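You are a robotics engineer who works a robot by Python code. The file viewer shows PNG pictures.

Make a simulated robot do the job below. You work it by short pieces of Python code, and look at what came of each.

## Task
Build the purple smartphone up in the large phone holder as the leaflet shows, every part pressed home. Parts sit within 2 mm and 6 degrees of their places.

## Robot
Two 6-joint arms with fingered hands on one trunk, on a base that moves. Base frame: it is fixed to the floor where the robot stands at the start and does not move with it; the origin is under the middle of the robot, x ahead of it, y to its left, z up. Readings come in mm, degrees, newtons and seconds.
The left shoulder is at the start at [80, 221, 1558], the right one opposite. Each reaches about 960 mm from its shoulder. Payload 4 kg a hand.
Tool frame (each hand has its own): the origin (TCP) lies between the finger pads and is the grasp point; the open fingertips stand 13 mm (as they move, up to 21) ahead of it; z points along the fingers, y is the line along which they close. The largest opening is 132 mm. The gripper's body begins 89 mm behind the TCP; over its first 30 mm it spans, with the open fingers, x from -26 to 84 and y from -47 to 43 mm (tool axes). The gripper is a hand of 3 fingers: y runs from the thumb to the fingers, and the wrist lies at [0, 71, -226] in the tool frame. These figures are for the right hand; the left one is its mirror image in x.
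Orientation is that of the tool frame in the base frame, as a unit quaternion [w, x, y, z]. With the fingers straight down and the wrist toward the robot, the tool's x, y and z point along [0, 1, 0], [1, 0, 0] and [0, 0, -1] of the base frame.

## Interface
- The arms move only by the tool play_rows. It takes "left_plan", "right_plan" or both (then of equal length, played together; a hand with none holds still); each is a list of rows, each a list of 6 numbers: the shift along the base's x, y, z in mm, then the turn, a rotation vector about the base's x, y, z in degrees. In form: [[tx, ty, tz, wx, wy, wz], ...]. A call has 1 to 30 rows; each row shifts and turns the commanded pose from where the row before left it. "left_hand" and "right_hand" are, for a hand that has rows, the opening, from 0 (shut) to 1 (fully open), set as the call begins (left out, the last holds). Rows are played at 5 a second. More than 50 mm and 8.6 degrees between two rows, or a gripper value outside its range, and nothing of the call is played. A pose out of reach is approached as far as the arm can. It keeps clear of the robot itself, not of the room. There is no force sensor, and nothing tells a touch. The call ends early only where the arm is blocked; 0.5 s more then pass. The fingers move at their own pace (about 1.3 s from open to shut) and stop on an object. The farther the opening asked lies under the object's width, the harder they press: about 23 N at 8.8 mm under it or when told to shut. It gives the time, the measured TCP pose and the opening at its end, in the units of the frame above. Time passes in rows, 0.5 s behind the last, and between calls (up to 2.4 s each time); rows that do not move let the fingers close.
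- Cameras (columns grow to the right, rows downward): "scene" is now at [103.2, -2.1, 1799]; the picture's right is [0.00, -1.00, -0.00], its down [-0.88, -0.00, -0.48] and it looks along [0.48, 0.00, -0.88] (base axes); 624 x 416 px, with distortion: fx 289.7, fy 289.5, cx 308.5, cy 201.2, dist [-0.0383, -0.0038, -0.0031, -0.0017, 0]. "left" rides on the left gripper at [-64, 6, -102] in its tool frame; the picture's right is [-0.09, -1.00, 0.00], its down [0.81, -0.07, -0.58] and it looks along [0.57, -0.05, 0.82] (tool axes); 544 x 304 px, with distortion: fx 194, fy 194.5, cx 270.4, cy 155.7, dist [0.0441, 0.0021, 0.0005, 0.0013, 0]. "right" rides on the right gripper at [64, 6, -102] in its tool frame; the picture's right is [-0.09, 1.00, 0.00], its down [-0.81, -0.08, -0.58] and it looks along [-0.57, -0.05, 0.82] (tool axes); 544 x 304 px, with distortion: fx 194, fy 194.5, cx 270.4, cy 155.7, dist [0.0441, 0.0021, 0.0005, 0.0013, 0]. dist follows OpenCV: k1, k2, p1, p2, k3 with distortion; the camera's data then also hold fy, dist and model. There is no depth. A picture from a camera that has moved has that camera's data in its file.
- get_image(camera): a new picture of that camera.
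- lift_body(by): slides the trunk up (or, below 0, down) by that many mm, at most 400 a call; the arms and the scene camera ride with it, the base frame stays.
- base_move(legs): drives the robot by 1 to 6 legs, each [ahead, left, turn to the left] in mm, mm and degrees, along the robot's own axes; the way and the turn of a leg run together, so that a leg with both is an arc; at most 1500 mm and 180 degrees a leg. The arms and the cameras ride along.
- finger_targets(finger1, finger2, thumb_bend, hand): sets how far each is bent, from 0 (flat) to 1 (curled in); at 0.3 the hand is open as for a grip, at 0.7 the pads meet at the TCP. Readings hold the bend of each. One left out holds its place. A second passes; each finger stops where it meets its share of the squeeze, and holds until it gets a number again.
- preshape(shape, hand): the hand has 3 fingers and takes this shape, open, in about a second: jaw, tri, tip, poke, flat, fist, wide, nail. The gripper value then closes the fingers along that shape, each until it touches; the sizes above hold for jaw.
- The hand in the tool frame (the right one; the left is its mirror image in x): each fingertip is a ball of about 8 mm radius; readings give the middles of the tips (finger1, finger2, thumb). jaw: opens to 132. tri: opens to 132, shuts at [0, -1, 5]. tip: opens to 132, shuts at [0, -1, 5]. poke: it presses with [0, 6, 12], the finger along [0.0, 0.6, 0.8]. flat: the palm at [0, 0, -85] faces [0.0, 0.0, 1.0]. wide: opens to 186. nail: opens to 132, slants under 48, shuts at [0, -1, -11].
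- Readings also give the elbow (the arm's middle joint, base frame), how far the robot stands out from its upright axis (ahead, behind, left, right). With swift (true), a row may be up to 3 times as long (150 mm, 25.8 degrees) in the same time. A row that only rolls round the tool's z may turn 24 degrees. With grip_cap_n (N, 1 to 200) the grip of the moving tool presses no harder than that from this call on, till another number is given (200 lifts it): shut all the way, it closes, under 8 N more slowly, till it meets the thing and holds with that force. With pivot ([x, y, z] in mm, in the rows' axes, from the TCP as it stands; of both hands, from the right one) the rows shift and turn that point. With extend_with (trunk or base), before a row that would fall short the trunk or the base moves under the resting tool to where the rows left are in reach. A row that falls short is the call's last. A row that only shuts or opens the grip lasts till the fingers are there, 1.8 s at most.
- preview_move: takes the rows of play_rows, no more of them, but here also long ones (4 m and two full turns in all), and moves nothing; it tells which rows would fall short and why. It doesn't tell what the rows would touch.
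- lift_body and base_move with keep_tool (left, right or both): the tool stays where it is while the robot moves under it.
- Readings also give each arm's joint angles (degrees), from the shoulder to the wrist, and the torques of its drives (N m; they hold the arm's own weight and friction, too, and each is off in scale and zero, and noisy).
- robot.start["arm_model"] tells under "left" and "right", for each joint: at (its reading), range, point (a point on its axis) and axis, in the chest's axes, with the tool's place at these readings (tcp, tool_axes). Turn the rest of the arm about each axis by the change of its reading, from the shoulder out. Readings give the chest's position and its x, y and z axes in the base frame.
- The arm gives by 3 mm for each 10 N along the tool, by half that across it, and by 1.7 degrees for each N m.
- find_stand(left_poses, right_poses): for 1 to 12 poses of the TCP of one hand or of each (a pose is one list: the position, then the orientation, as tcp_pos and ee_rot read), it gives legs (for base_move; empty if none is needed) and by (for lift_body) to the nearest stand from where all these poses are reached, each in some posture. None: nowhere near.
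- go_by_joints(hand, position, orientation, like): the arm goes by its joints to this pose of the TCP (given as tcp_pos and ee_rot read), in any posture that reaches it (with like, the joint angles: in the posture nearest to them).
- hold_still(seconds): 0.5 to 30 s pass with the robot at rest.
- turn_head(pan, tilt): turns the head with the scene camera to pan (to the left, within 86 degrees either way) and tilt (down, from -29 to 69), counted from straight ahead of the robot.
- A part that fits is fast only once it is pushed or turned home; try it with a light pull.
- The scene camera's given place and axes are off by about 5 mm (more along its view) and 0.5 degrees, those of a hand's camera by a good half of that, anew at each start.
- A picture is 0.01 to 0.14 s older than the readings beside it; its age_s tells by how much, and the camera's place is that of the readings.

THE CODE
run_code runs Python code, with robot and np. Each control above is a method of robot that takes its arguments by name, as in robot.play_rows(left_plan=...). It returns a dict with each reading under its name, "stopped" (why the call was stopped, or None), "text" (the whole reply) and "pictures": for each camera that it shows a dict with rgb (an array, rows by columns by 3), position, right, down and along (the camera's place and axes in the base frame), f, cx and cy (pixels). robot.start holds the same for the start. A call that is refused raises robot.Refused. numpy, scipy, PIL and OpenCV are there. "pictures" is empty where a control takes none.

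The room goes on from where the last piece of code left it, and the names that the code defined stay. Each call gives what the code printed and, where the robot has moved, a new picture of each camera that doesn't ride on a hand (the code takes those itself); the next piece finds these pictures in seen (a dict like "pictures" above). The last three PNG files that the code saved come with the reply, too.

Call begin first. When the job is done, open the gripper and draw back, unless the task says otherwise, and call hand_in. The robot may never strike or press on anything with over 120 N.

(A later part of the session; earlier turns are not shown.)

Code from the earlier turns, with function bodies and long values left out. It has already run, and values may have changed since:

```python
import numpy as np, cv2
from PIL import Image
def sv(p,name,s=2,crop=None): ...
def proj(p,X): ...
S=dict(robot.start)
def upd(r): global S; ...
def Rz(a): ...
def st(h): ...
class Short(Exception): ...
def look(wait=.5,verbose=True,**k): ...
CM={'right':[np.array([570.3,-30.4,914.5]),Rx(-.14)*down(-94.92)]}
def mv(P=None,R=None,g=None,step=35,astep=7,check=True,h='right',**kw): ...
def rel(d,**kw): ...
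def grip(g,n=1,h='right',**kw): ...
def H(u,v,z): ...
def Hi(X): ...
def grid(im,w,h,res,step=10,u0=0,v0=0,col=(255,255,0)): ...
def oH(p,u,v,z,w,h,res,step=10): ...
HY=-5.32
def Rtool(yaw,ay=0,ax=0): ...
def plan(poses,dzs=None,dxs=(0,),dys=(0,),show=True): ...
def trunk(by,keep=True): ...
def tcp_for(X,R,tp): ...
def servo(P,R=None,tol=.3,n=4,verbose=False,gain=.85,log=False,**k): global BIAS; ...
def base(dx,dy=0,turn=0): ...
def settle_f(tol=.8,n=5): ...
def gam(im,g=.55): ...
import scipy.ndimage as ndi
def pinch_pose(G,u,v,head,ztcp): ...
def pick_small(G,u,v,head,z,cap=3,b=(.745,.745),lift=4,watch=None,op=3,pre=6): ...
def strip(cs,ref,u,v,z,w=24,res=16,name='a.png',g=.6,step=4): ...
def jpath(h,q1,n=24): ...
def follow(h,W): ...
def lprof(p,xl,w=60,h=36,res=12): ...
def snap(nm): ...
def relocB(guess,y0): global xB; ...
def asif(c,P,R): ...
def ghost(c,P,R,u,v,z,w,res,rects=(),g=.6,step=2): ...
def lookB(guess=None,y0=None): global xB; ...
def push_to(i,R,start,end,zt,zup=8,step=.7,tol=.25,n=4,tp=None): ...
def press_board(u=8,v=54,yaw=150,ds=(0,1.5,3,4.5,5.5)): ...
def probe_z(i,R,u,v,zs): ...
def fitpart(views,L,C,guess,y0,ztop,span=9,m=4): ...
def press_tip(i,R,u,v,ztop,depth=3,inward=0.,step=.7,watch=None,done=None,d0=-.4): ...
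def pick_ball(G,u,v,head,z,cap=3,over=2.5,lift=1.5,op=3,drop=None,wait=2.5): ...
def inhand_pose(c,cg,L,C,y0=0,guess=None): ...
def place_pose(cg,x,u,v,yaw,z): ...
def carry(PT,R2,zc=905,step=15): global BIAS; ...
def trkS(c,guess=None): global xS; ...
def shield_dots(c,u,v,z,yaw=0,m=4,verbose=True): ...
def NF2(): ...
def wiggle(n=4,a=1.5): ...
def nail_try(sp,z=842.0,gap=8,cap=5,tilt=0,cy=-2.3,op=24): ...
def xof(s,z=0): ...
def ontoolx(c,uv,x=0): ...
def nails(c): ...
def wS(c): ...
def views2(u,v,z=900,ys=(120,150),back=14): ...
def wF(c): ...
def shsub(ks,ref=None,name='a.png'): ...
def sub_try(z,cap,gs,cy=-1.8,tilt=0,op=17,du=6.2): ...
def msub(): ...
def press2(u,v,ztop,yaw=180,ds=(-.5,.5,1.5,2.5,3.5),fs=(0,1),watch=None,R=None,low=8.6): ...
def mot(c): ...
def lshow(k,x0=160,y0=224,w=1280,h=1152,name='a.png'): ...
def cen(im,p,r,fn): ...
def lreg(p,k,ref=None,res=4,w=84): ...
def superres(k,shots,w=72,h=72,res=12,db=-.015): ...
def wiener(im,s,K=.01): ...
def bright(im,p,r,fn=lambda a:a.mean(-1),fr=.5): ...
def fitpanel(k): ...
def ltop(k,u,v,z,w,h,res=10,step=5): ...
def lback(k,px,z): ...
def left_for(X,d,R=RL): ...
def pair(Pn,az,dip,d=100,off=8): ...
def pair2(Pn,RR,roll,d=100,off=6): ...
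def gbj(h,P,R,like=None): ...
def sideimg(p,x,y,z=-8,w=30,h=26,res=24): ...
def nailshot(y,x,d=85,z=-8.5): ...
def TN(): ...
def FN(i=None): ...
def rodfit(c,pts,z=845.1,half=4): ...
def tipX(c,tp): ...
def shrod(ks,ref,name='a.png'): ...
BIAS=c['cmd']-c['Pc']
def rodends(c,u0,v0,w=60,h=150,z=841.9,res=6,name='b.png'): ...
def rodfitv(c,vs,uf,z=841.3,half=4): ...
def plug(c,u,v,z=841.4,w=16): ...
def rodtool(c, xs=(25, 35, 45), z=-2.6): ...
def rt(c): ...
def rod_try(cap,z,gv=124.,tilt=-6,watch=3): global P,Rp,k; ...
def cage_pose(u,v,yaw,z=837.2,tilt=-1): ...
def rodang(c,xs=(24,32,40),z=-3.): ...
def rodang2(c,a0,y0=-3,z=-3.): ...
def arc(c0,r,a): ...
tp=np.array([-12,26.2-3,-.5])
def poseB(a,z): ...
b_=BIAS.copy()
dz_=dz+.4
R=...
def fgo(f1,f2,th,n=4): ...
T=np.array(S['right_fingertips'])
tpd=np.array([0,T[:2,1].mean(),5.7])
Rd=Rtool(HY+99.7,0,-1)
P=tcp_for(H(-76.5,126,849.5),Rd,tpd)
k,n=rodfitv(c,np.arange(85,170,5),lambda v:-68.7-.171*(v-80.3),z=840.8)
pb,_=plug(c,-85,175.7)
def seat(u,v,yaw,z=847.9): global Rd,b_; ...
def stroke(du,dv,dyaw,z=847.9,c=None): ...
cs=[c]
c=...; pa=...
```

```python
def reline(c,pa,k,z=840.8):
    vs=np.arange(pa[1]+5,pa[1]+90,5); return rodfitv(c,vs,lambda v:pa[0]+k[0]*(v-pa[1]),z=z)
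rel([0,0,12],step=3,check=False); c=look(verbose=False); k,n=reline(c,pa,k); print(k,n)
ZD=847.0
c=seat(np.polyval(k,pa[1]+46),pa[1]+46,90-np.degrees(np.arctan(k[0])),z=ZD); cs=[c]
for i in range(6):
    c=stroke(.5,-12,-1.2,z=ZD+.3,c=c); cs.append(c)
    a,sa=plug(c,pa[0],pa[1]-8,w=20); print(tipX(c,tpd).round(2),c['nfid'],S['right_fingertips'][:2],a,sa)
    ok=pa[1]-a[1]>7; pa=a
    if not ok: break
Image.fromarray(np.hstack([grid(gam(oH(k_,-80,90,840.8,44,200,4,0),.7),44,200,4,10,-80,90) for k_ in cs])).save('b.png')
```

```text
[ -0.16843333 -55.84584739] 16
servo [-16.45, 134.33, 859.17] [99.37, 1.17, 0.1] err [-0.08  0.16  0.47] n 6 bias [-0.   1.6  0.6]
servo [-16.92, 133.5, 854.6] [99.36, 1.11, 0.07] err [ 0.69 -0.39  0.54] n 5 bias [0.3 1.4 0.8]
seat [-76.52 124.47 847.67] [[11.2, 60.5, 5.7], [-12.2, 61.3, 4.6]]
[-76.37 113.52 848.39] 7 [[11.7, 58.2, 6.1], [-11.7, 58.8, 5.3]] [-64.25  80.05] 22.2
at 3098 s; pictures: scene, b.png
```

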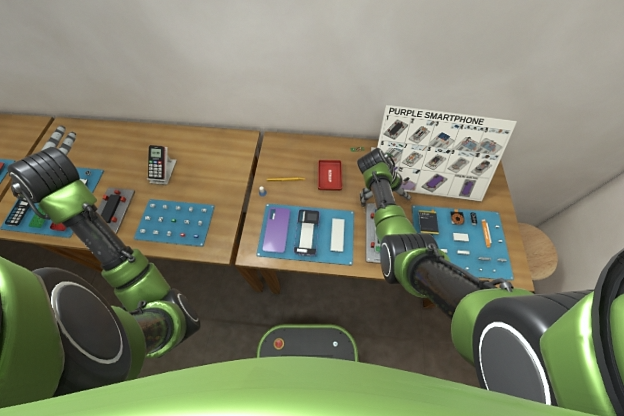

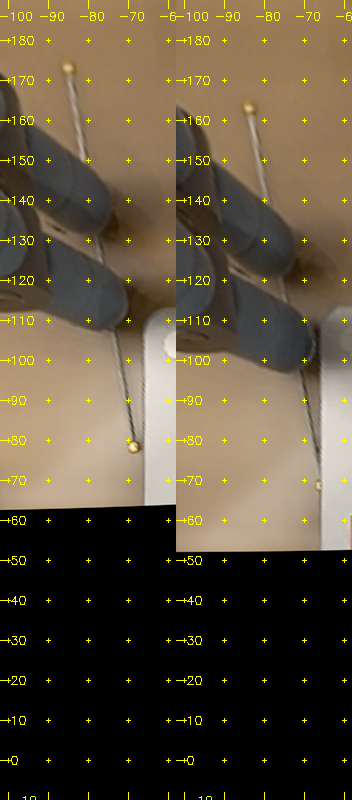

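```python
pb,_=plug(c,-84,163); print(pb); cs=[]
for i in range(7):
    c=stroke(.3,-12,0,z=ZD+.6,c=c); cs.append(c)
    b,sb=plug(c,pb[0],pb[1]-8,w=20); print(tipX(c,tpd).round(2),c['nfid'],S['right_fingertips'][:2],b,sb)
    ok=pb[1]-b[1]>7; pb=b
    if not ok: break
Image.fromarray(np.hstack([grid(gam(oH(k_,-80,70,840.8,44,200,4,0),.7),44,200,4,10,-80,70) for k_ in cs])).save('b.png')
```

```text
[-83.45 162.45]
[-75.84 100.97 847.48] 10 [[11.7, 59.9, 3.8], [-12.3, 60.2, 5.6]] [-79.2 154.7] 36.5
[-75.85  88.76 847.45] 11 [[12.1, 60.9, 4.1], [-12.3, 60.2, 5.6]] [-79.15 154.15] 25.9
at 3101 s; pictures: scene, b.png
```

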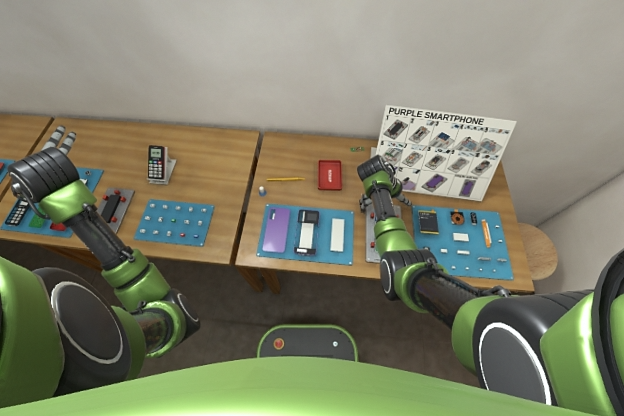

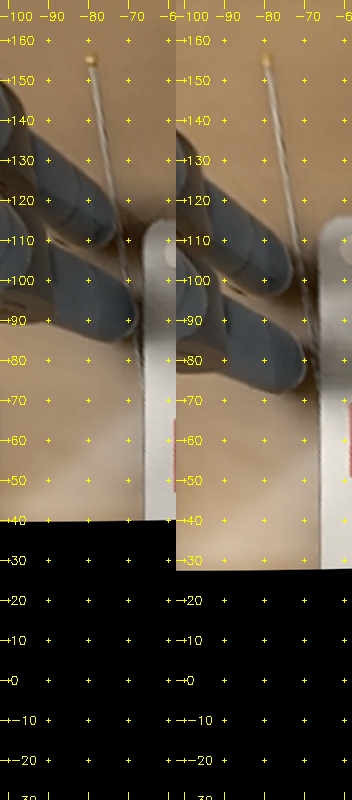

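```python
rel([0,0,45],step=8); mv(H(-60,100,905),Rtool(HY+120),step=12); grip(80/132,4); upd(robot.preshape(shape='nail',hand='right')); grip(36/132,6,grip_cap_n=200)
Rt=Rtool(HY+168,0,-10); tp=TN(); P=tcp_for(H(pb[0],pb[1]+7,839.3),Rt,tp); mv(P+BIAS+[0,0,35],Rt,step=12); c=servo(P+[0,0,35],Rt,n=1)
pb,s=plug(c,*pb,z=840.8); print(pb,s,S['right_fingertips']); k,n=rodfitv(c,np.arange(pb[1]-70,pb[1]-4,5),lambda v:pb[0]-.165*(v-pb[1]),z=840.8); print(k,n)
Image.fromarray(grid(gam(oH(c,-80,110,840.8,70,140,6,0),.7),70,140,6,10,-80,110)).save('b.png'); sv(c,'a.png',2)
```

```text
servo [-84.42, 134.82, 878.94] [168.16, 2.91, 9.83] err [ 0.45  0.19 -0.48] n 3 bias [ 0.   1.3 -0.2]
[-79.6 155.1] 62.2 [[12.4, 26.5, -10.9], [-11.7, 25.6, -11.8], [-0.3, -27.1, -12.1]]
[ -0.16271062 -54.36037729] 13
at 3113 s; pictures: scene, b.png, a.png
```

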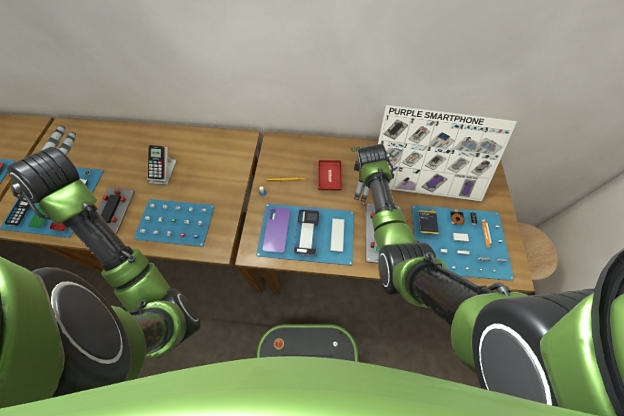

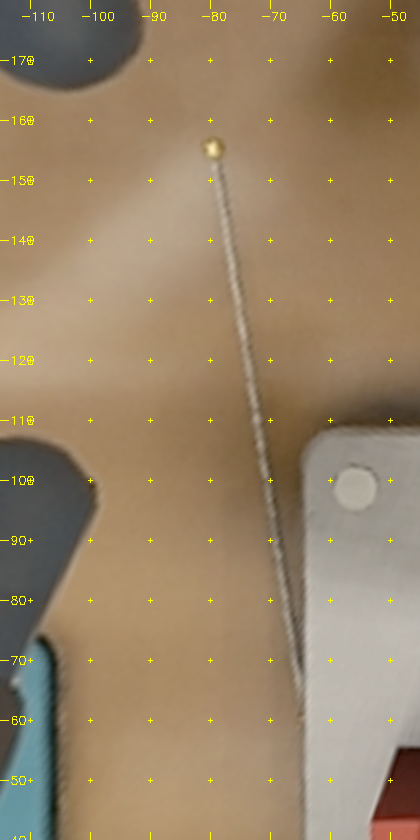

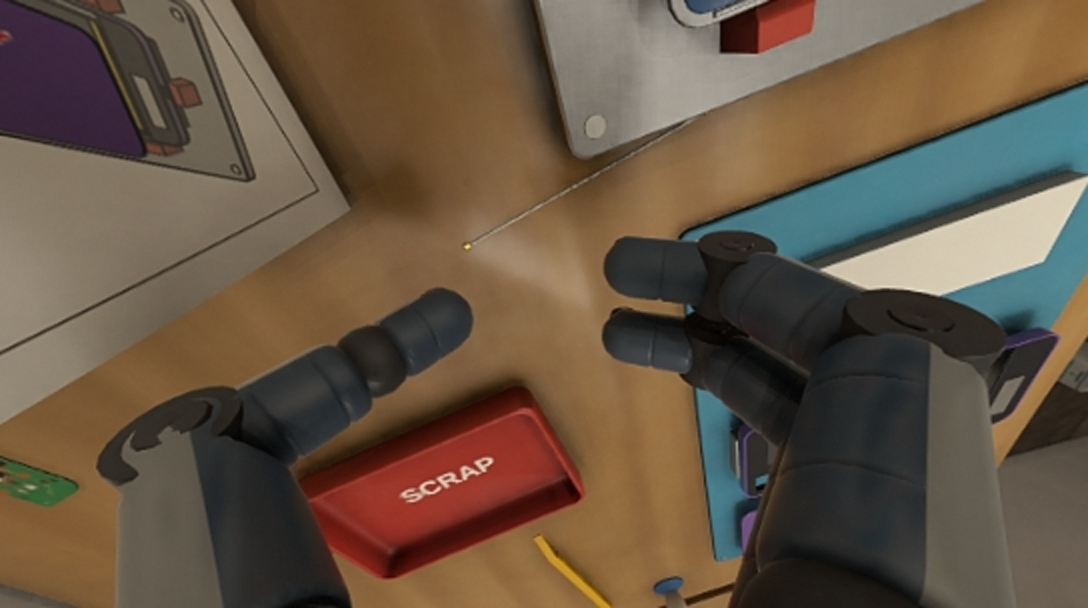

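```python
Rt=Rtool(HY+172,0,-10); u0=pb[0]-1.2; ZT=839.2
P=tcp_for(H(u0,pb[1]+5,ZT),Rt,tp); mv(P+BIAS+[0,0,8],Rt,step=6); c=servo(P+[0,0,8],Rt,n=1); b_=BIAS.copy(); mv(P+b_,Rt,step=2,check=False); c=look(verbose=False,wait=0,sp=2.5); print(tipX(c,tp).round(2),c['nfid'],S['right_fingertips'][2]); cs=[c]
def tpush(u,v,c,step=3):
    global b_
    if c['nfid']>=5: b_=b_+np.clip((CM['right'][0]-c['Pc']-b_)*.5,-.5,.5)
    mv(tcp_for(H(u,v,ZT),Rt,tp)+b_,Rt,step=step); return look(verbose=False,wait=0,sp=2.5)
for v in (145,130,110,90):
    c=tpush(u0,v,c,2.5); cs.append(c); print(tipX(c,tp).round(2),c['nfid'],S['right_fingertips'][2])
Image.fromarray(np.hstack([grid(gam(oH(k_,-80,80,840.8,50,190,4,0),.7),50,190,4,10,-80,80) for k_ in cs])).save('b.png')
```

```text
servo [-84.5, 134.25, 851.57] [172.11, 2.15, 9.33] err [-0.37  0.02 -0.21] n 3 bias [-0.4  1.6 -0.4]
[-80.99 160.15 838.78] 2 [0.3, -26.8, -12.2]
[-80.73 144.91 839.51] 2 [0.3, -26.8, -12.2]
[-81.01 130.36 839.17] 3 [0.3, -26.8, -12.2]
[-80.64 109.72 838.05] 3 [0.3, -26.8, -12.2]
[-80.26  90.39 839.31] 5 [0.3, -26.8, -12.2]
at 3126 s; pictures: scene, b.png
```

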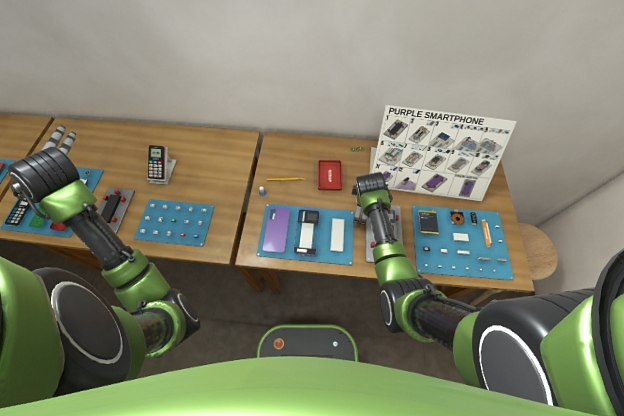

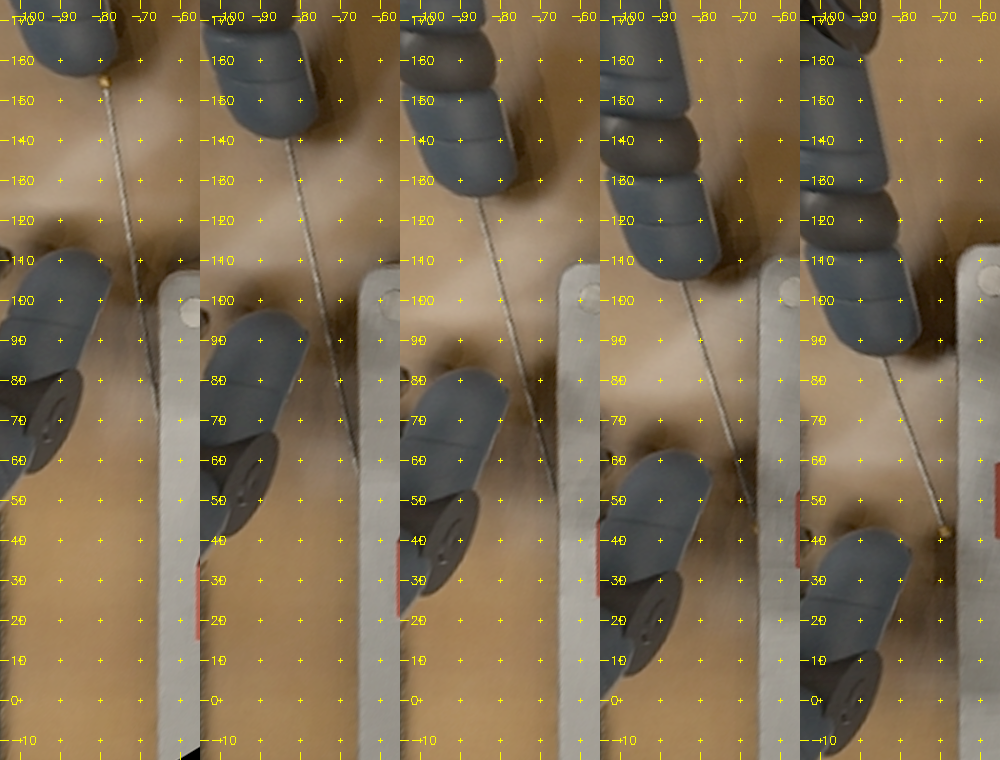

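```python
cs=[]
c=tpush(-77,89,c,2); c=tpush(-73.6,69,c,2.5); print(tipX(c,tp).round(2),c['nfid'],S['right_fingertips'][2]); cs.append(c)
for u in (-81,-88,-92):
    c=tpush(u,69,c,1.2); cs.append(c); print(tipX(c,tp).round(2),c['nfid'],S['right_fingertips'][2])
rel(H(3,0,0)-H(0,0,0),step=2,check=False); rel([0,0,40],step=8); mv(H(-70,80,895),Rtool(HY+120),step=12); c=look(verbose=False); cs.append(c)
Image.fromarray(np.hstack([grid(gam(oH(k_,-90,80,840.8,60,150,4,0),.7),60,150,4,10,-90,80) for k_ in cs])).save('b.png')
```

```text
[-72.4   68.83 839.27] 10 [0.3, -26.8, -12.2]
[-79.98  68.09 838.98] 9 [0.3, -26.8, -12.2]
[-87.04  68.46 838.91] 6 [-0.4, -28.4, -11.5]
[-92.14  69.35 839.01] 6 [-0.4, -28.2, -12.5]
at 3139 s; pictures: scene, b.png
```

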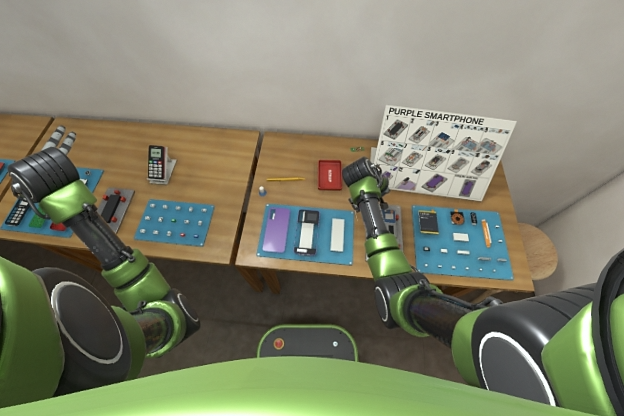

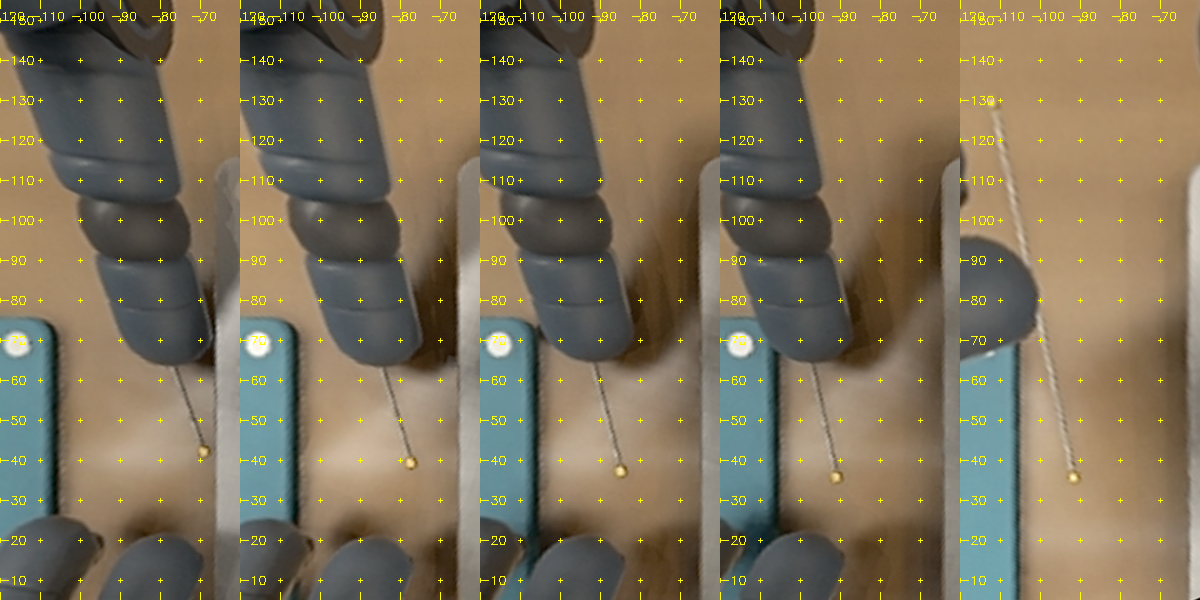

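```python
P=tcp_for(H(-118,119,ZT),Rt,tp); mv(P+BIAS+[0,0,30],Rt,step=12); mv(P+b_+[0,0,6],Rt,step=6); mv(P+b_,Rt,step=2,check=False); c=look(verbose=False,wait=0,sp=2.5); print(tipX(c,tp).round(2),c['nfid']); cs=[c]
for u in (-106,-98,-91):
    c=tpush(u,119,c,1.5); cs.append(c); print(tipX(c,tp).round(2),c['nfid'],S['right_fingertips'][2])
rel(H(-3,0,0)-H(0,0,0),step=2,check=False); rel([0,0,40],step=8); mv(H(-50,80,900),Rtool(HY+95),step=12); c=look(verbose=False); cs.append(c)
Image.fromarray(np.hstack([grid(gam(oH(k_,-95,80,840.8,60,150,4,0),.7),60,150,4,10,-95,80) for k_ in cs])).save('b.png')
```

```text
[-119.1   118.75  839.  ] 2
[-107.93  118.54  839.11] 2 [-0.4, -28.2, -12.5]
[-99.76 119.58 839.65] 3 [-0.4, -28.2, -12.5]
[-93.92 119.55 839.05] 3 [-0.4, -28.2, -12.5]
at 3153 s; pictures: scene, b.png
```

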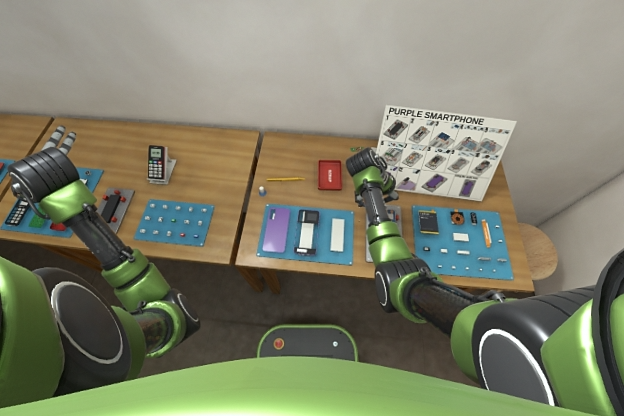

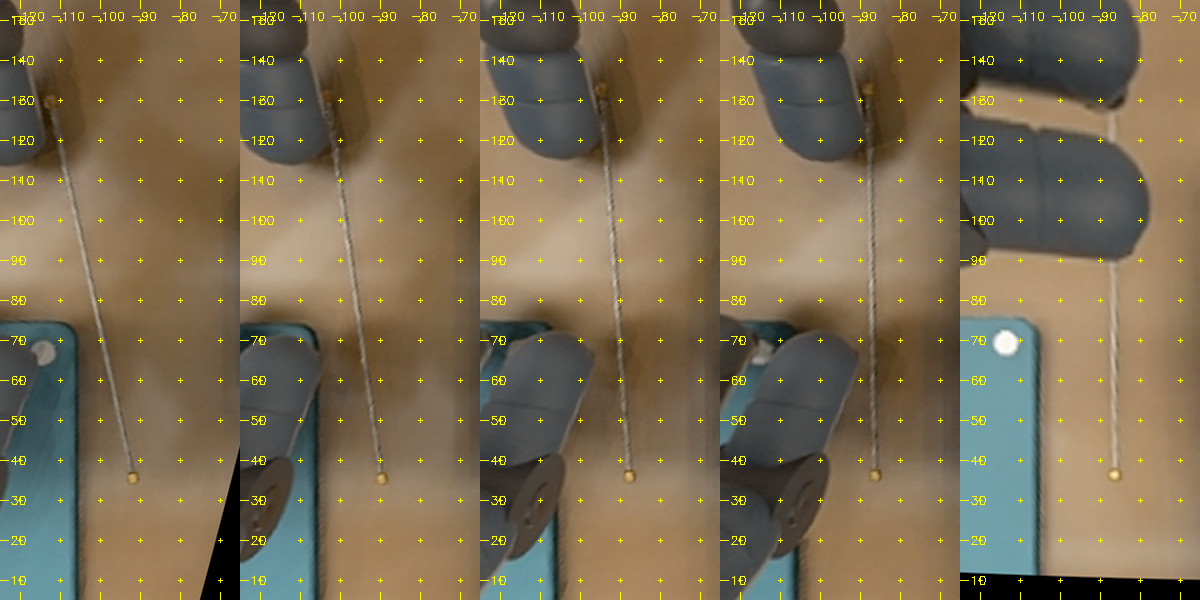

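```python
mv(H(-30,85,905),Rtool(HY+90),step=12); grip(80/132,4); upd(robot.preshape(shape='jaw',hand='right')); fgo(.38,.38,0.)
T=np.array(S['right_fingertips']); tpd=np.array([0,T[:2,1].mean(),5.7])
Rd=Rtool(HY+90.5,0,-1); P=tcp_for(H(-87,84,849.5),Rd,tpd); mv(P+BIAS+[0,0,25],Rd,step=10); c=servo(P+[0,0,25],Rd,n=1)
pa,_=plug(c,-86.3,36.2,z=840.8); k,n=reline(c,pa,[-.01,0]); print(pa,k,n)
ZD=847.1
def dragrun(n,dv=-14,vstop=-1e9):
    global c,pa,k
    cs=[]
    for i in range(n):
        d=max(dv,vstop-pa[1])
        if d>-.7: break
        c=stroke(k[0]*d,d,0,z=ZD+.4,c=c); cs.append(c)
        a,sa=plug(c,pa[0]+k[0]*d,pa[1]+d*.6,w=max(12,abs(d)*1.6),z=840.8); print(tipX(c,tpd).round(2),c['nfid'],S['right_fingertips'][:2],a,sa)
        ok=pa[1]-a[1]>abs(d)*.55; pa=a
        if not ok: break
    return cs
c=seat(np.polyval(k,pa[1]+46),pa[1]+46,90-np.degrees(np.arctan(k[0])),z=ZD); cs=[c]+dragrun(6)
Image.fromarray(np.hstack([grid(gam(oH(k_,-85,40,840.8,44,200,4,0),.7),44,200,4,10,-85,40) for k_ in cs])).save('b.png'); st('right')
```

```text
fingers [0.38, 0.38, 0.02] [[12.1, 61.2, 5.3], [-12.1, 61.1, 5.4], [0.6, -103.9, -14.8]]
servo [-25.92, 84.51, 879.07] [90.5, 0.92, -0.23] err [ 0.01 -0.16  0.06] n 13 bias [-0.4  1.7  0.7]
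[-86.55  36.35] [ -0.00779412 -86.36594853] 17
servo [-26.11, 82.26, 859.83] [90.49, 1.35, -0.19] err [ 0.54 -0.39 -0.1 ] n 13 bias [-0.5  1.6  0.9]
servo [-26.15, 83.24, 854.78] [90.51, 0.83, -0.17] err [-0.45 -0.34  0.45] n 11 bias [-1.2  1.8  1.2]
seat [-86.78  81.72 848.24] [[12.1, 61.2, 5.3], [-12.1, 61.1, 5.4]]
[-86.45  68.16 847.9 ] 14 [[11.4, 61.4, 6.6], [-12.1, 61.9, 6.3]] [-86.49  23.9 ] 47.1
[-87.07  55.47 847.91] 15 [[12.4, 58.7, 4.5], [-11.7, 62.0, 5.4]] [-84.33  13.25] 52.7
[-86.78  40.48 848.14] 14 [[11.8, 62.2, 6.7], [-11.7, 62.0, 5.4]] [-90.07  -0.2 ] 53.4
[-86.14  26.51 847.01] 13 [[11.8, 61.8, 4.8], [-11.6, 64.8, 4.8]] [-95.21  -7.25] 57.5
right t 3174.2 [648.6 -12.8 852.8] rv [ 0.6 -1.  85.1] gap 152.0 J [-5.8, 9.5, 0.0, 73.9, -38.1, -91.3, -77.4] chestz 1519.9
at 3174 s; pictures: scene, b.png
```

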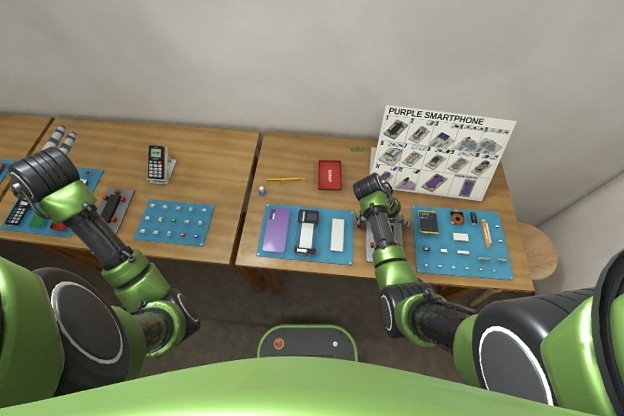

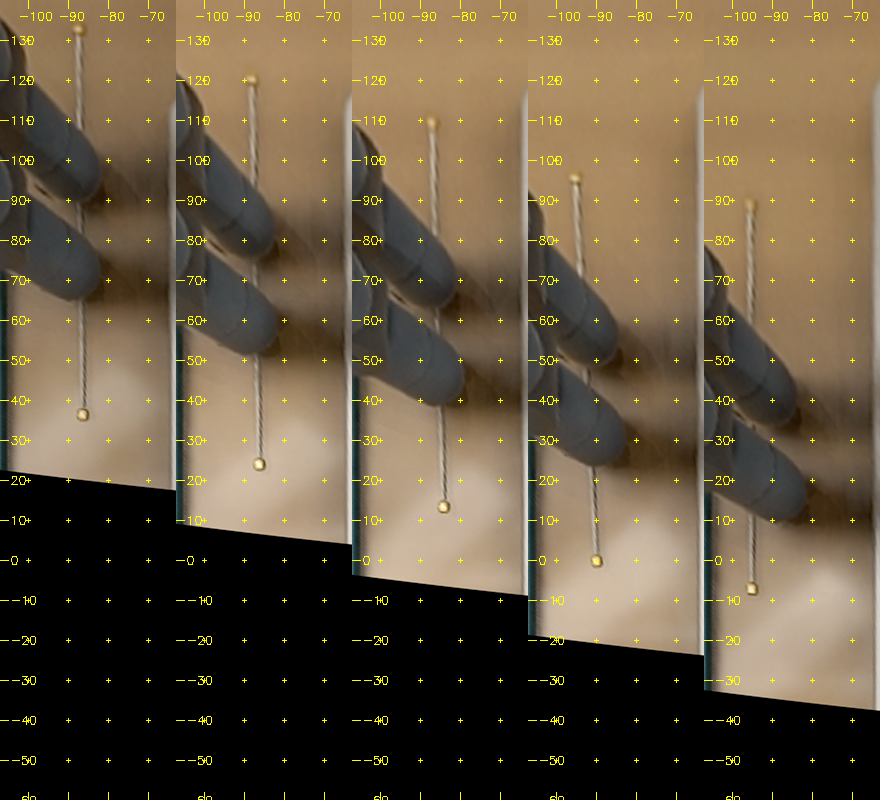

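```python
rel([0,0,45],step=8); mv(H(-70,60,905),Rtool(HY+120),step=12); grip(80/132,4); upd(robot.preshape(shape='nail',hand='right')); grip(36/132,6,grip_cap_n=200)
Rt=Rtool(HY+178,0,-11); tp=TN(); pb=np.array([-95.5,89]); P=tcp_for(H(pb[0],pb[1]+7,839.3),Rt,tp); mv(P+BIAS+[0,0,30],Rt,step=12); c=servo(P+[0,0,30],Rt,n=1)
pb,s=plug(c,*pb,z=840.8); print(pb,s,S['right_fingertips']); k,n=rodfitv(c,np.arange(pb[1]-45,pb[1]-4,4),lambda v:pb[0],z=840.8,half=3); print(k,n)
P=tcp_for(H(pb[0],pb[1]+5,ZT),Rt,tp); mv(P+BIAS+[0,0,6],Rt,step=6); c=servo(P+[0,0,6],Rt,n=2); b_=BIAS.copy(); mv(P+b_,Rt,step=2,check=False); c=look(verbose=False,wait=0,sp=2.5); print(tipX(c,tp).round(2),c['nfid'],S['right_fingertips'][2],plug(c,*pb,z=840.8,w=8)); cs=[c]
def steer(n,dv=-12,vstop=-1e9):
    global c,k
    cs=[]
    for i in range(n):
        X=tipX(c,tp); d=max(dv,vstop-X[1])
        if d>-.5: break
        ue=np.polyval(k,X[1]-2); off=ue-X[0]
        c=tpush(X[0]+np.clip(off*.8+1.3*k[0]*d,-2,2),X[1]+d,c,2.5); cs.append(c); X=tipX(c,tp)
        k,m=rodfitv(c,np.arange(X[1]-42,X[1]-8,3),lambda v:np.polyval(k,v),z=840.8,half=3.5); off=np.polyval(k,X[1]-2)-X[0]
        print(X.round(2),c['nfid'],'ang',round(np.degrees(np.arctan(k[0])),1),'off',round(off,2),m)
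        if abs(off)>2.6: break
    return cs
cs+=steer(5)
Image.fromarray(np.hstack([grid(gam(oH(k_,-88,20,840.8,44,180,4,0),.7),44,180,4,10,-88,20) for k_ in cs])).save('b.png'); st('right')
```

```text
servo [-96.21, 68.64, 874.31] [177.87, 1.46, 11.35] err [ 0.21  0.22 -0.24] n 6 bias [-1.   2.6  0.4]
[-96.45  88.95] 55.1 [[12.5, 25.5, -11.1], [-12.1, 25.0, -10.9], [0.2, -27.9, -11.9]]
[ -0.00587121 -96.1427178 ] 11
servo [-97.45, 67.11, 850.11] [177.92, 1.3, 10.92] err [-0.33 -0.02 -0.13] n 4 bias [-1.7  2.5  0.2]
[-96.65  92.94 839.33] 6 [0.4, -26.7, -11.8] (array([-99.6,  85. ]), np.float64(35.4))
[-96.42  80.75 838.96] 6 ang -0.2 off -0.12 12
[-96.55  68.29 839.02] 7 ang 0.3 off 0.33 12
[-96.    56.58 839.18] 6 ang 0.4 off -0.25 12
[-96.64  44.43 838.93] 6 ang 0.8 off 0.32 11
[-96.38  32.06 838.86] 6 ang 1.5 off 0.2 10
right t 3199.1 [633.7  60.6 843.4] rv [ 16.6  -1.2 171.8] gap 36.8 J [-8.1, 2.2, 0.0, 82.8, -8.8, -57.2, -161.5] chestz 1519.6
at 3199 s; pictures: scene, b.png
```

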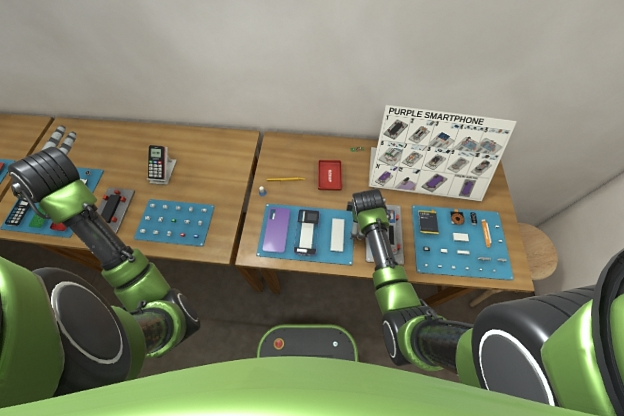

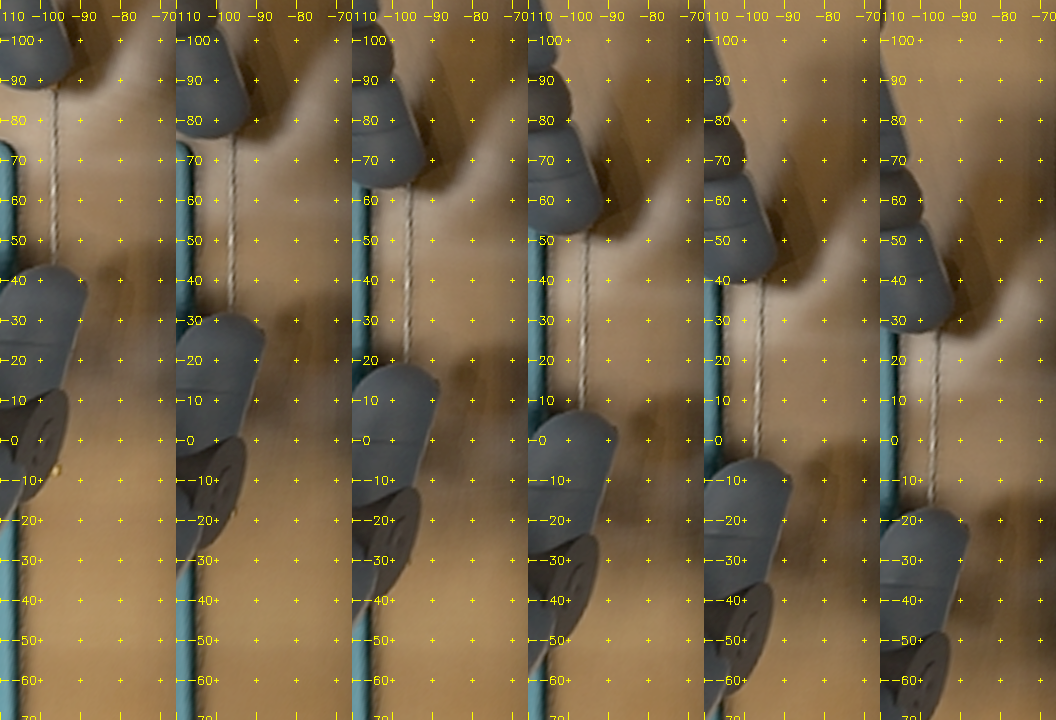

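```python
cs=steer(6,vstop=-30)
rel(H(0,3,0)-H(0,0,0),step=2,check=False); rel([0,0,45],step=8); st('right')
mv(H(-85,-100,905),Rtool(HY+170,0,-5),step=15); c=look(); st('right'); sv(c,'a.png',2)
Image.fromarray(grid(gam(oH(c,-90,-110,840.3,140,180,5,0),.7),140,180,5,10,-90,-110)).save('b.png')
```

```text
[-96.81  20.52 838.44] 6 ang 1.4 off 0.26 12
[-97.27   9.07 839.07] 6 ang 1.4 off 0.22 12
[-97.82  -2.96 839.44] 5 ang 1.5 off 0.33 12
[-98.03 -14.79 839.08] 4 ang 1.3 off 0.05 12
[-97.5 -25.9 839.3] 5 ang 1.2 off -0.86 12
[-98.2  -29.71 839.62] 6 ang 1.4 off -0.17 12
right t 3209.4 [573.9  68.7 889.4] rv [ 16.6  -1.2 171.8] gap 37.5 J [-10.8, -7.3, 0.0, 100.5, -9.6, -65.7, -159.8] chestz 1519.5
loc {'hBL': 0.13, 'lBR': 0.12, 'lTR': 0.28, 'frS2': 0.34, 'frS4': 0.11} {'stripLL': (14, -0.03), 'stripLR': (14, 0.05), 'stripLB': (3, 0.04), 'stripLT': (3, -0.01), 'frisL': (14, 0.0), 'frisR': (6, -0.01), 'frisB': (9, -0.01), 'frisT': (2, -0.14), 'plateL': (14, 0.17), 'matLB': (5, -0.1), 'sTLL': (3, -0.06), 'sTLT': (2, -0.03), 'sBLL': (3, 0.13), 'sBLT': (2, 0.0)} d [-0.38  0.26 -0.02 -0.1   0.29 -0.02] sig [0.06 0.09 0.14 0.06 0.06 0.03]
right t 3211.3 [528.5  55.8 904.7] rv [  7.6  -0.8 164.5] gap 37.5 J [-13.1, -17.5, 0.0, 111.3, -17.9, -63.7, -147.9] chestz 1519.9
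at 3211 s; pictures: scene, a.png, b.png
```

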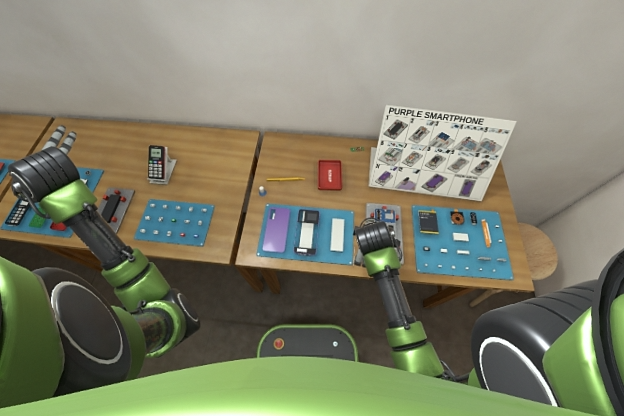

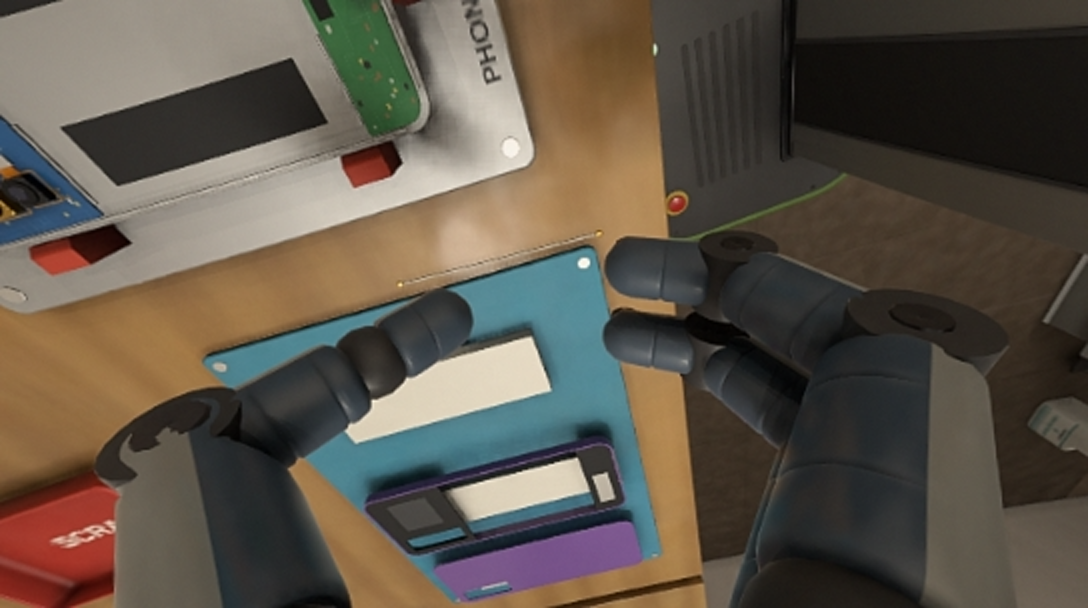

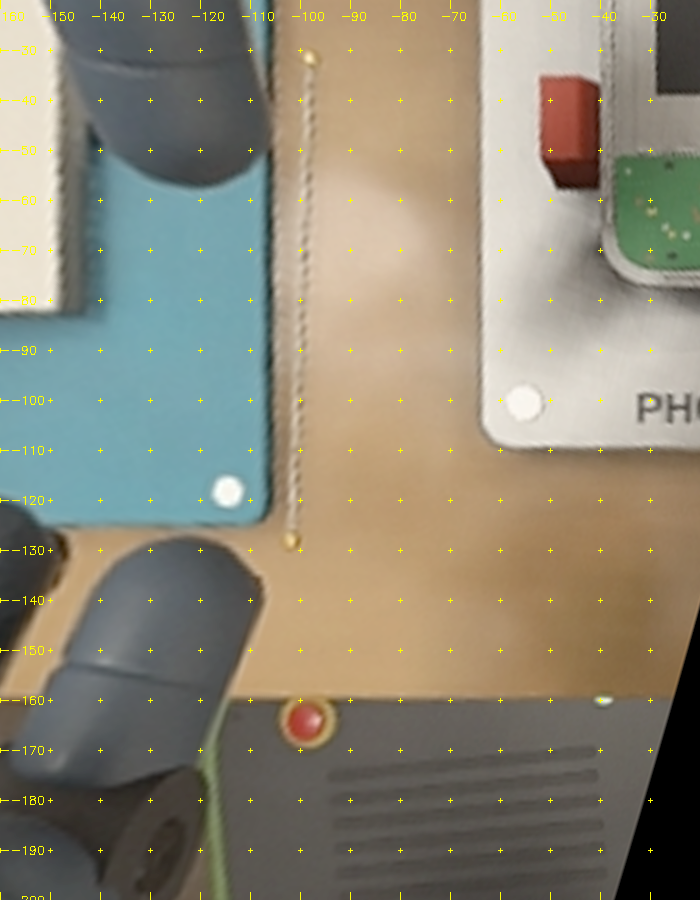

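```python
poses=[(H(-100,-128,843),Rtool(HY+178,0,-11)),(H(-103,-181,842),Rtool(HY+88)),(H(-103,-181,900),Rtool(HY+88)),(H(-31,-47,905),Rtool(HY+90)),(H(-31,-47,880),Rtool(HY+90,8))]
for dx in (0,-60,-120):
    plan(poses,dxs=(dx,),dys=(-60,0,60),dzs=(0,30,60))
mv(H(-85,-80,915),Rtool(HY+150),step=12); upd(robot.preshape(shape='jaw',hand='right')); grip(12/132,8,grip_cap_n=200); c1=look(verbose=False); print(S['right_fingertips'],S['right_finger_gap'])
grip(0,2,grip_cap_n=2); cs=[c1]
for i in range(3):
    upd(robot.hold_still(seconds=1)); print(S['right_fingertips'],S['right_finger_gap'])
c2=look(verbose=False); grip(0,2,grip_cap_n=4); upd(robot.hold_still(seconds=2)); c3=look(verbose=False); print(S['right_fingertips'],S['right_finger_gap'])
Image.fromarray(np.hstack([gam(cv2.resize(c['rgb'][90:250,200:340],None,fx=3,fy=3,interpolation=cv2.INTER_CUBIC),.6) for c in (c1,c2,c3)])).save('b.png')
```

```text
[(np.float64(11.8), 60, 0, 0, [[88.0, -48.0, -151.0], [84.0, -99.0, -50.0], [96.0, -107.0, -55.0], [84.0, -94.0, -75.0], [72.0, -95.0, -77.0]]), (np.float64(5.6), 30, 0, 0, [[94.0, -53.0, -152.0], [91.0, -103.0, -52.0], [102.0, -111.0, -58.0], [90.0, -99.0, -78.0], [79.0, -100.0, -81.0]]), (np.float64(4.6), 60, 0, 60, [[89.0, -46.0, -167.0], [87.0, -92.0, -59.0], [99.0, -100.0, -64.0], [85.0, -89.0, -82.0], [73.0, -90.0, -84.0]])]
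[(np.float64(15.3), 60, -60, 0, [[80.0, -48.0, -154.0], [76.0, -96.0, -54.0], [89.0, -105.0, -60.0], [73.0, -92.0, -75.0], [58.0, -92.0, -76.0]]), (np.float64(9.0), 30, -60, 0, [[86.0, -53.0, -156.0], [83.0, -101.0, -57.0], [95.0, -109.0, -63.0], [79.0, -96.0, -78.0], [66.0, -97.0, -80.0]]), (np.float64(8.7), 60, -60, -60, [[77.0, -50.0, -142.0], [71.0, -100.0, -47.0], [84.0, -109.0, -52.0], [70.0, -96.0, -68.0], [55.0, -95.0, -70.0]])]
[(np.float64(13.1), 60, -120, 0, [[69.0, -47.0, -156.0], [66.0, -93.0, -56.0], [80.0, -102.0, -62.0], [57.0, -88.0, -73.0], [35.0, -84.0, -71.0]]), (np.float64(13.0), 30, -120, 0, [[77.0, -52.0, -158.0], [73.0, -98.0, -60.0], [86.0, -106.0, -66.0], [65.0, -93.0, -76.0], [48.0, -91.0, -76.0]]), (np.float64(7.3), 30, -120, -60, [[74.0, -54.0, -147.0], [68.0, -101.0, -53.0], [81.0, -110.0, -58.0], [62.0, -96.0, -70.0], [44.0, -93.0, -70.0]])]
[[12.3, 12.9, 4.8], [-12.1, 13.4, 4.8], [0.0, -15.0, 4.2]] 12.4
[[12.1, 5.3, 5.1], [-11.6, 4.9, 4.0], [0.1, -4.8, 4.6]] 0.1
[[12.1, 5.3, 5.1], [-11.6, 4.9, 4.0], [0.1, -4.8, 4.6]] 0.1
[[12.1, 5.3, 5.1], [-11.6, 4.9, 4.0], [0.1, -4.8, 4.6]] 0.1
[[11.2, 4.6, 3.8], [-11.6, 4.9, 4.0], [0.1, -3.9, 3.0]] 0.1
at 3226 s; pictures: scene, b.png
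```

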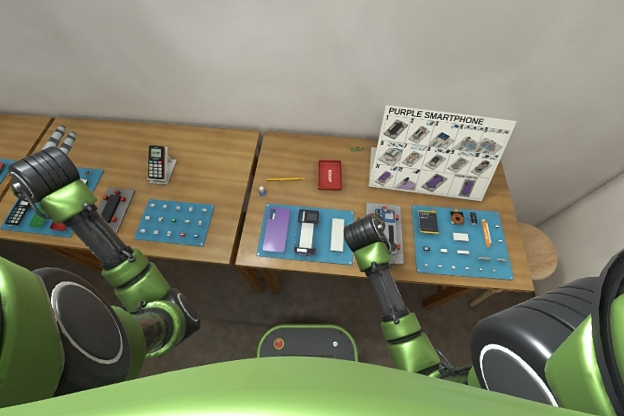

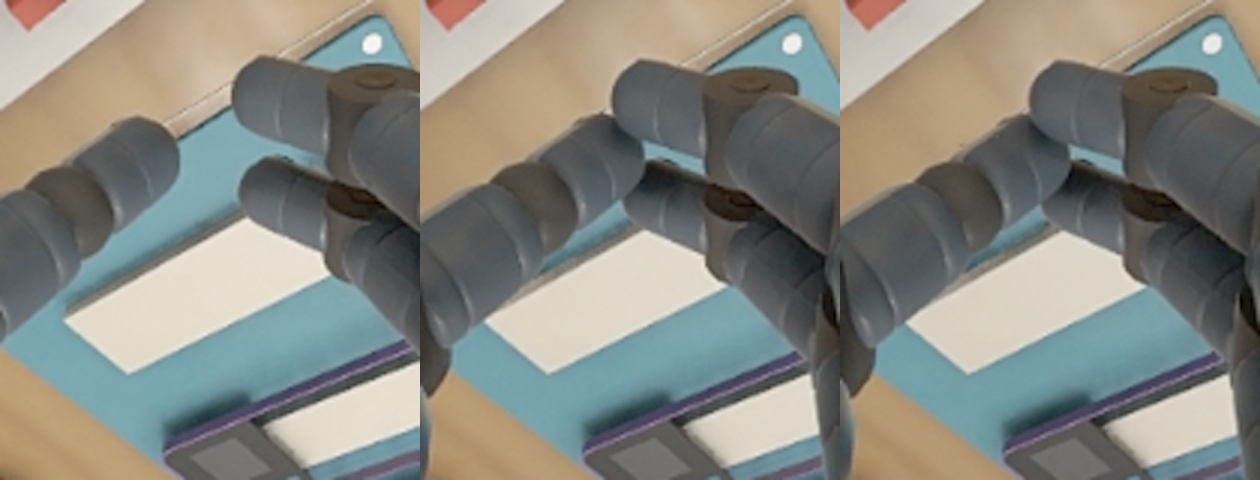

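```python
grip(60/132,4,grip_cap_n=200); upd(robot.preshape(shape='nail',hand='right')); grip(90/132,6)
trunk(58); base(-60,0)
VV=[]
for u,v in ((-100,-110),(-150,-110),(-45,-110),(-100,-165)):
    mv(H(u,v,892 if u<-60 else 900),Rtool(HY+90),step=15); c=look(verbose=False,sp=3); VV.append(c); print(c['nfid'],Hi(c['position']).round(1),(c['cmd']-c['Pc']).round(1))
st('right')
for z in (839.8,840.4,841.0,841.6):
    print(z,[np.polyval(rodfitv(c,np.arange(-122,-60,4),lambda v:-101.8+.0374*(v+127.8),z=z,half=2.5)[0],-100).round(2) for c in VV],[plug(c,-101.8,-127.8,z=z,w=8)[0].tolist() for c in VV])
sv(VV[-1],'a.png',2)
```

```text
trunk 1519.9 -> 1579.3 read-cmd [ 1.4 -2.  -1.5]
base [140.6 233.2  -0.1] -> [77.9, 230.2, 0.3]
12 [-106.1 -170.2  990.9] [-1.   1.1  2.2]
10 [-157.1 -170.   991.3] [-1.3  0.3  1.8]
21 [ -51.4 -170.7  999.9] [-0.7  0.9  1.1]
12 [-106.  -225.4  992.7] [-0.9  1.3  0.4]
right t 3245.5 [466.9  78.5 892.1] rv [ 0.   0.2 84.6] gap 89.3 J [-24.0, -4.7, 0.0, 87.0, -34.9, -102.3, -62.0] chestz 1578.4
839.8 [np.float64(-100.24), np.float64(-99.76), np.float64(-100.95), np.float64(-100.47)] [[-101.45, -127.55], [-100.85, -127.45], [-101.95, -127.55], [-101.65, -127.25]]
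840.4 [np.float64(-100.26), np.float64(-99.99), np.float64(-100.77), np.float64(-100.47)] [[-101.45, -127.75], [-101.05, -127.55], [-101.85, -127.75], [-101.65, -127.65]]
841.0 [np.float64(-100.27), np.float64(-100.19), np.float64(-100.55), np.float64(-100.5)] [[-101.45, -127.85], [-101.25, -127.75], [-101.65, -127.85], [-101.65, -127.95]]
841.6 [np.float64(-100.28), np.float64(-100.39), np.float64(-100.37), np.float64(-100.49)] [[-101.45, -128.05], [-101.55, -127.95], [-101.45, -128.05], [-101.65, -128.35]]
at 3246 s; pictures: scene, a.png
```

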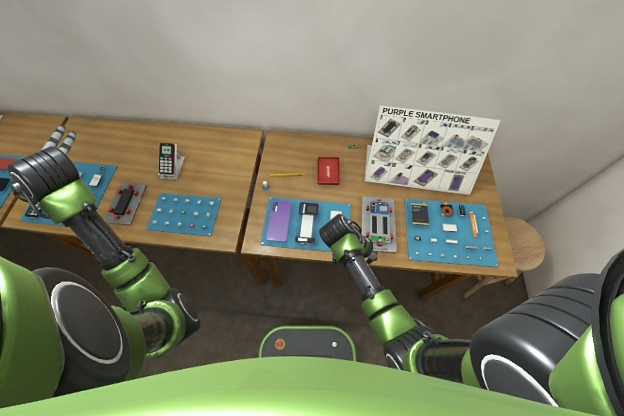

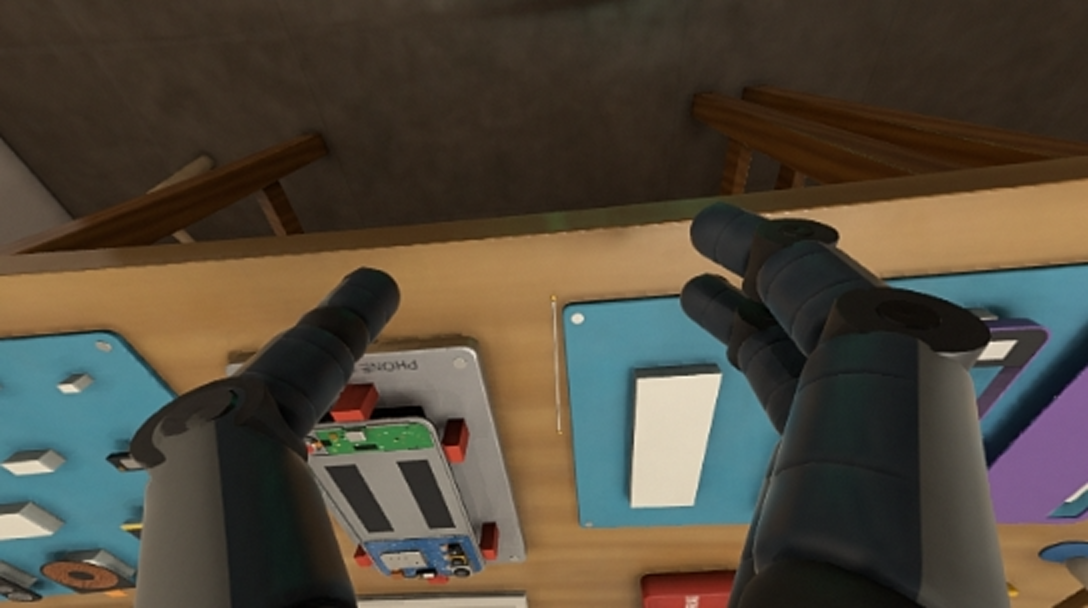

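```python
def edgev(c,u,z=840.35):
    s=np.arange(-166,-153,.05); X=np.array([H(u+b,a,z) for a in s for b in np.linspace(-6,6,7)]); uv=proj(c,X).astype(np.float32)
    g=cv2.remap(c['rgb'].astype(np.float32),uv[:,:1],uv[:,1:],cv2.INTER_CUBIC).reshape(len(s),7,3).mean(1)[:,0]; d=ndi.gaussian_filter1d(g,5,order=1); return round(s[d.argmax()],2)
print([[edgev(c,u) for u in (-120,-100,-80)] for c in VV])
grip(36/132,6); Rt=Rtool(HY+177,0,-11); tp=TN(); pb=np.array([-98.2,-31.5]); P=tcp_for(H(pb[0],pb[1]+7,839.3),Rt,tp)
mv(H(-98,-90,900),Rtool(HY+130),step=15); mv(P+BIAS+[0,0,30],Rt,step=12); c=servo(P+[0,0,30],Rt,n=1)
pb,s=plug(c,*pb,z=841.3); k,n=rodfitv(c,np.arange(pb[1]-45,pb[1]-4,4),lambda v:pb[0]+.037*(v-pb[1]),z=841.3,half=3); print(pb,k,n)
P=tcp_for(H(np.polyval(k,pb[1]),pb[1]+5,ZT),Rt,tp); mv(P+BIAS+[0,0,6],Rt,step=6); c=servo(P+[0,0,6],Rt,n=2); b_=BIAS.copy(); mv(P+b_,Rt,step=2,check=False); c=look(verbose=False,wait=0,sp=2.5); print(tipX(c,tp).round(2),c['nfid'],S['right_fingertips'][2]); cs=[c]
cs+=steer(5,dv=-11,vstop=-80)
Image.fromarray(np.hstack([grid(gam(oH(k_,-98,-110,841,44,180,4,0),.7),44,180,4,10,-98,-110) for k_ in cs])).save('b.png'); st('right')
```

```text
[[np.float64(-159.6), np.float64(-159.3), np.float64(-159.45)], [np.float64(-159.45), np.float64(-161.25), np.float64(-161.25)], [np.float64(-159.7), np.float64(-159.35), np.float64(-159.35)], [np.float64(-159.65), np.float64(-159.6), np.float64(-159.75)]]
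servo [-99.6, -50.45, 873.08] [176.97, 1.7, 10.87] err [-0.32  0.01  0.83] n 7 bias [-0.5  0.5  0.7]
[-97.75 -32.05] [  0.03491667 -96.70573144] 11
servo [-99.71, -52.74, 850.73] [177.01, 1.62, 10.88] err [-0.63 -0.45 -0.93] n 5 bias [-0.5  0.5  0.9]
[-97.06 -26.68 839.54] 5 [-0.1, -27.0, -10.9]
[-97.99 -36.82 838.86] 7 ang 1.6 off -0.52 12
[-98.97 -47.63 839.48] 6 ang 2.3 off 0.41 11
[-99.27 -58.53 839.6 ] 5 ang 2.5 off 0.44 12
[-99.22 -69.92 839.31] 5 ang 2.5 off -0.19 12
[-99.6  -79.98 839.45] 5 ang 2.5 off -0.34 12
right t 3264.7 [523.3  74.5 845.3] rv [ 16.3  -1.2 170.7] gap 35.8 J [-11.7, -2.6, 0.0, 78.2, -12.9, -48.7, -153.4] chestz 1578.1
at 3265 s; pictures: scene, b.png
```

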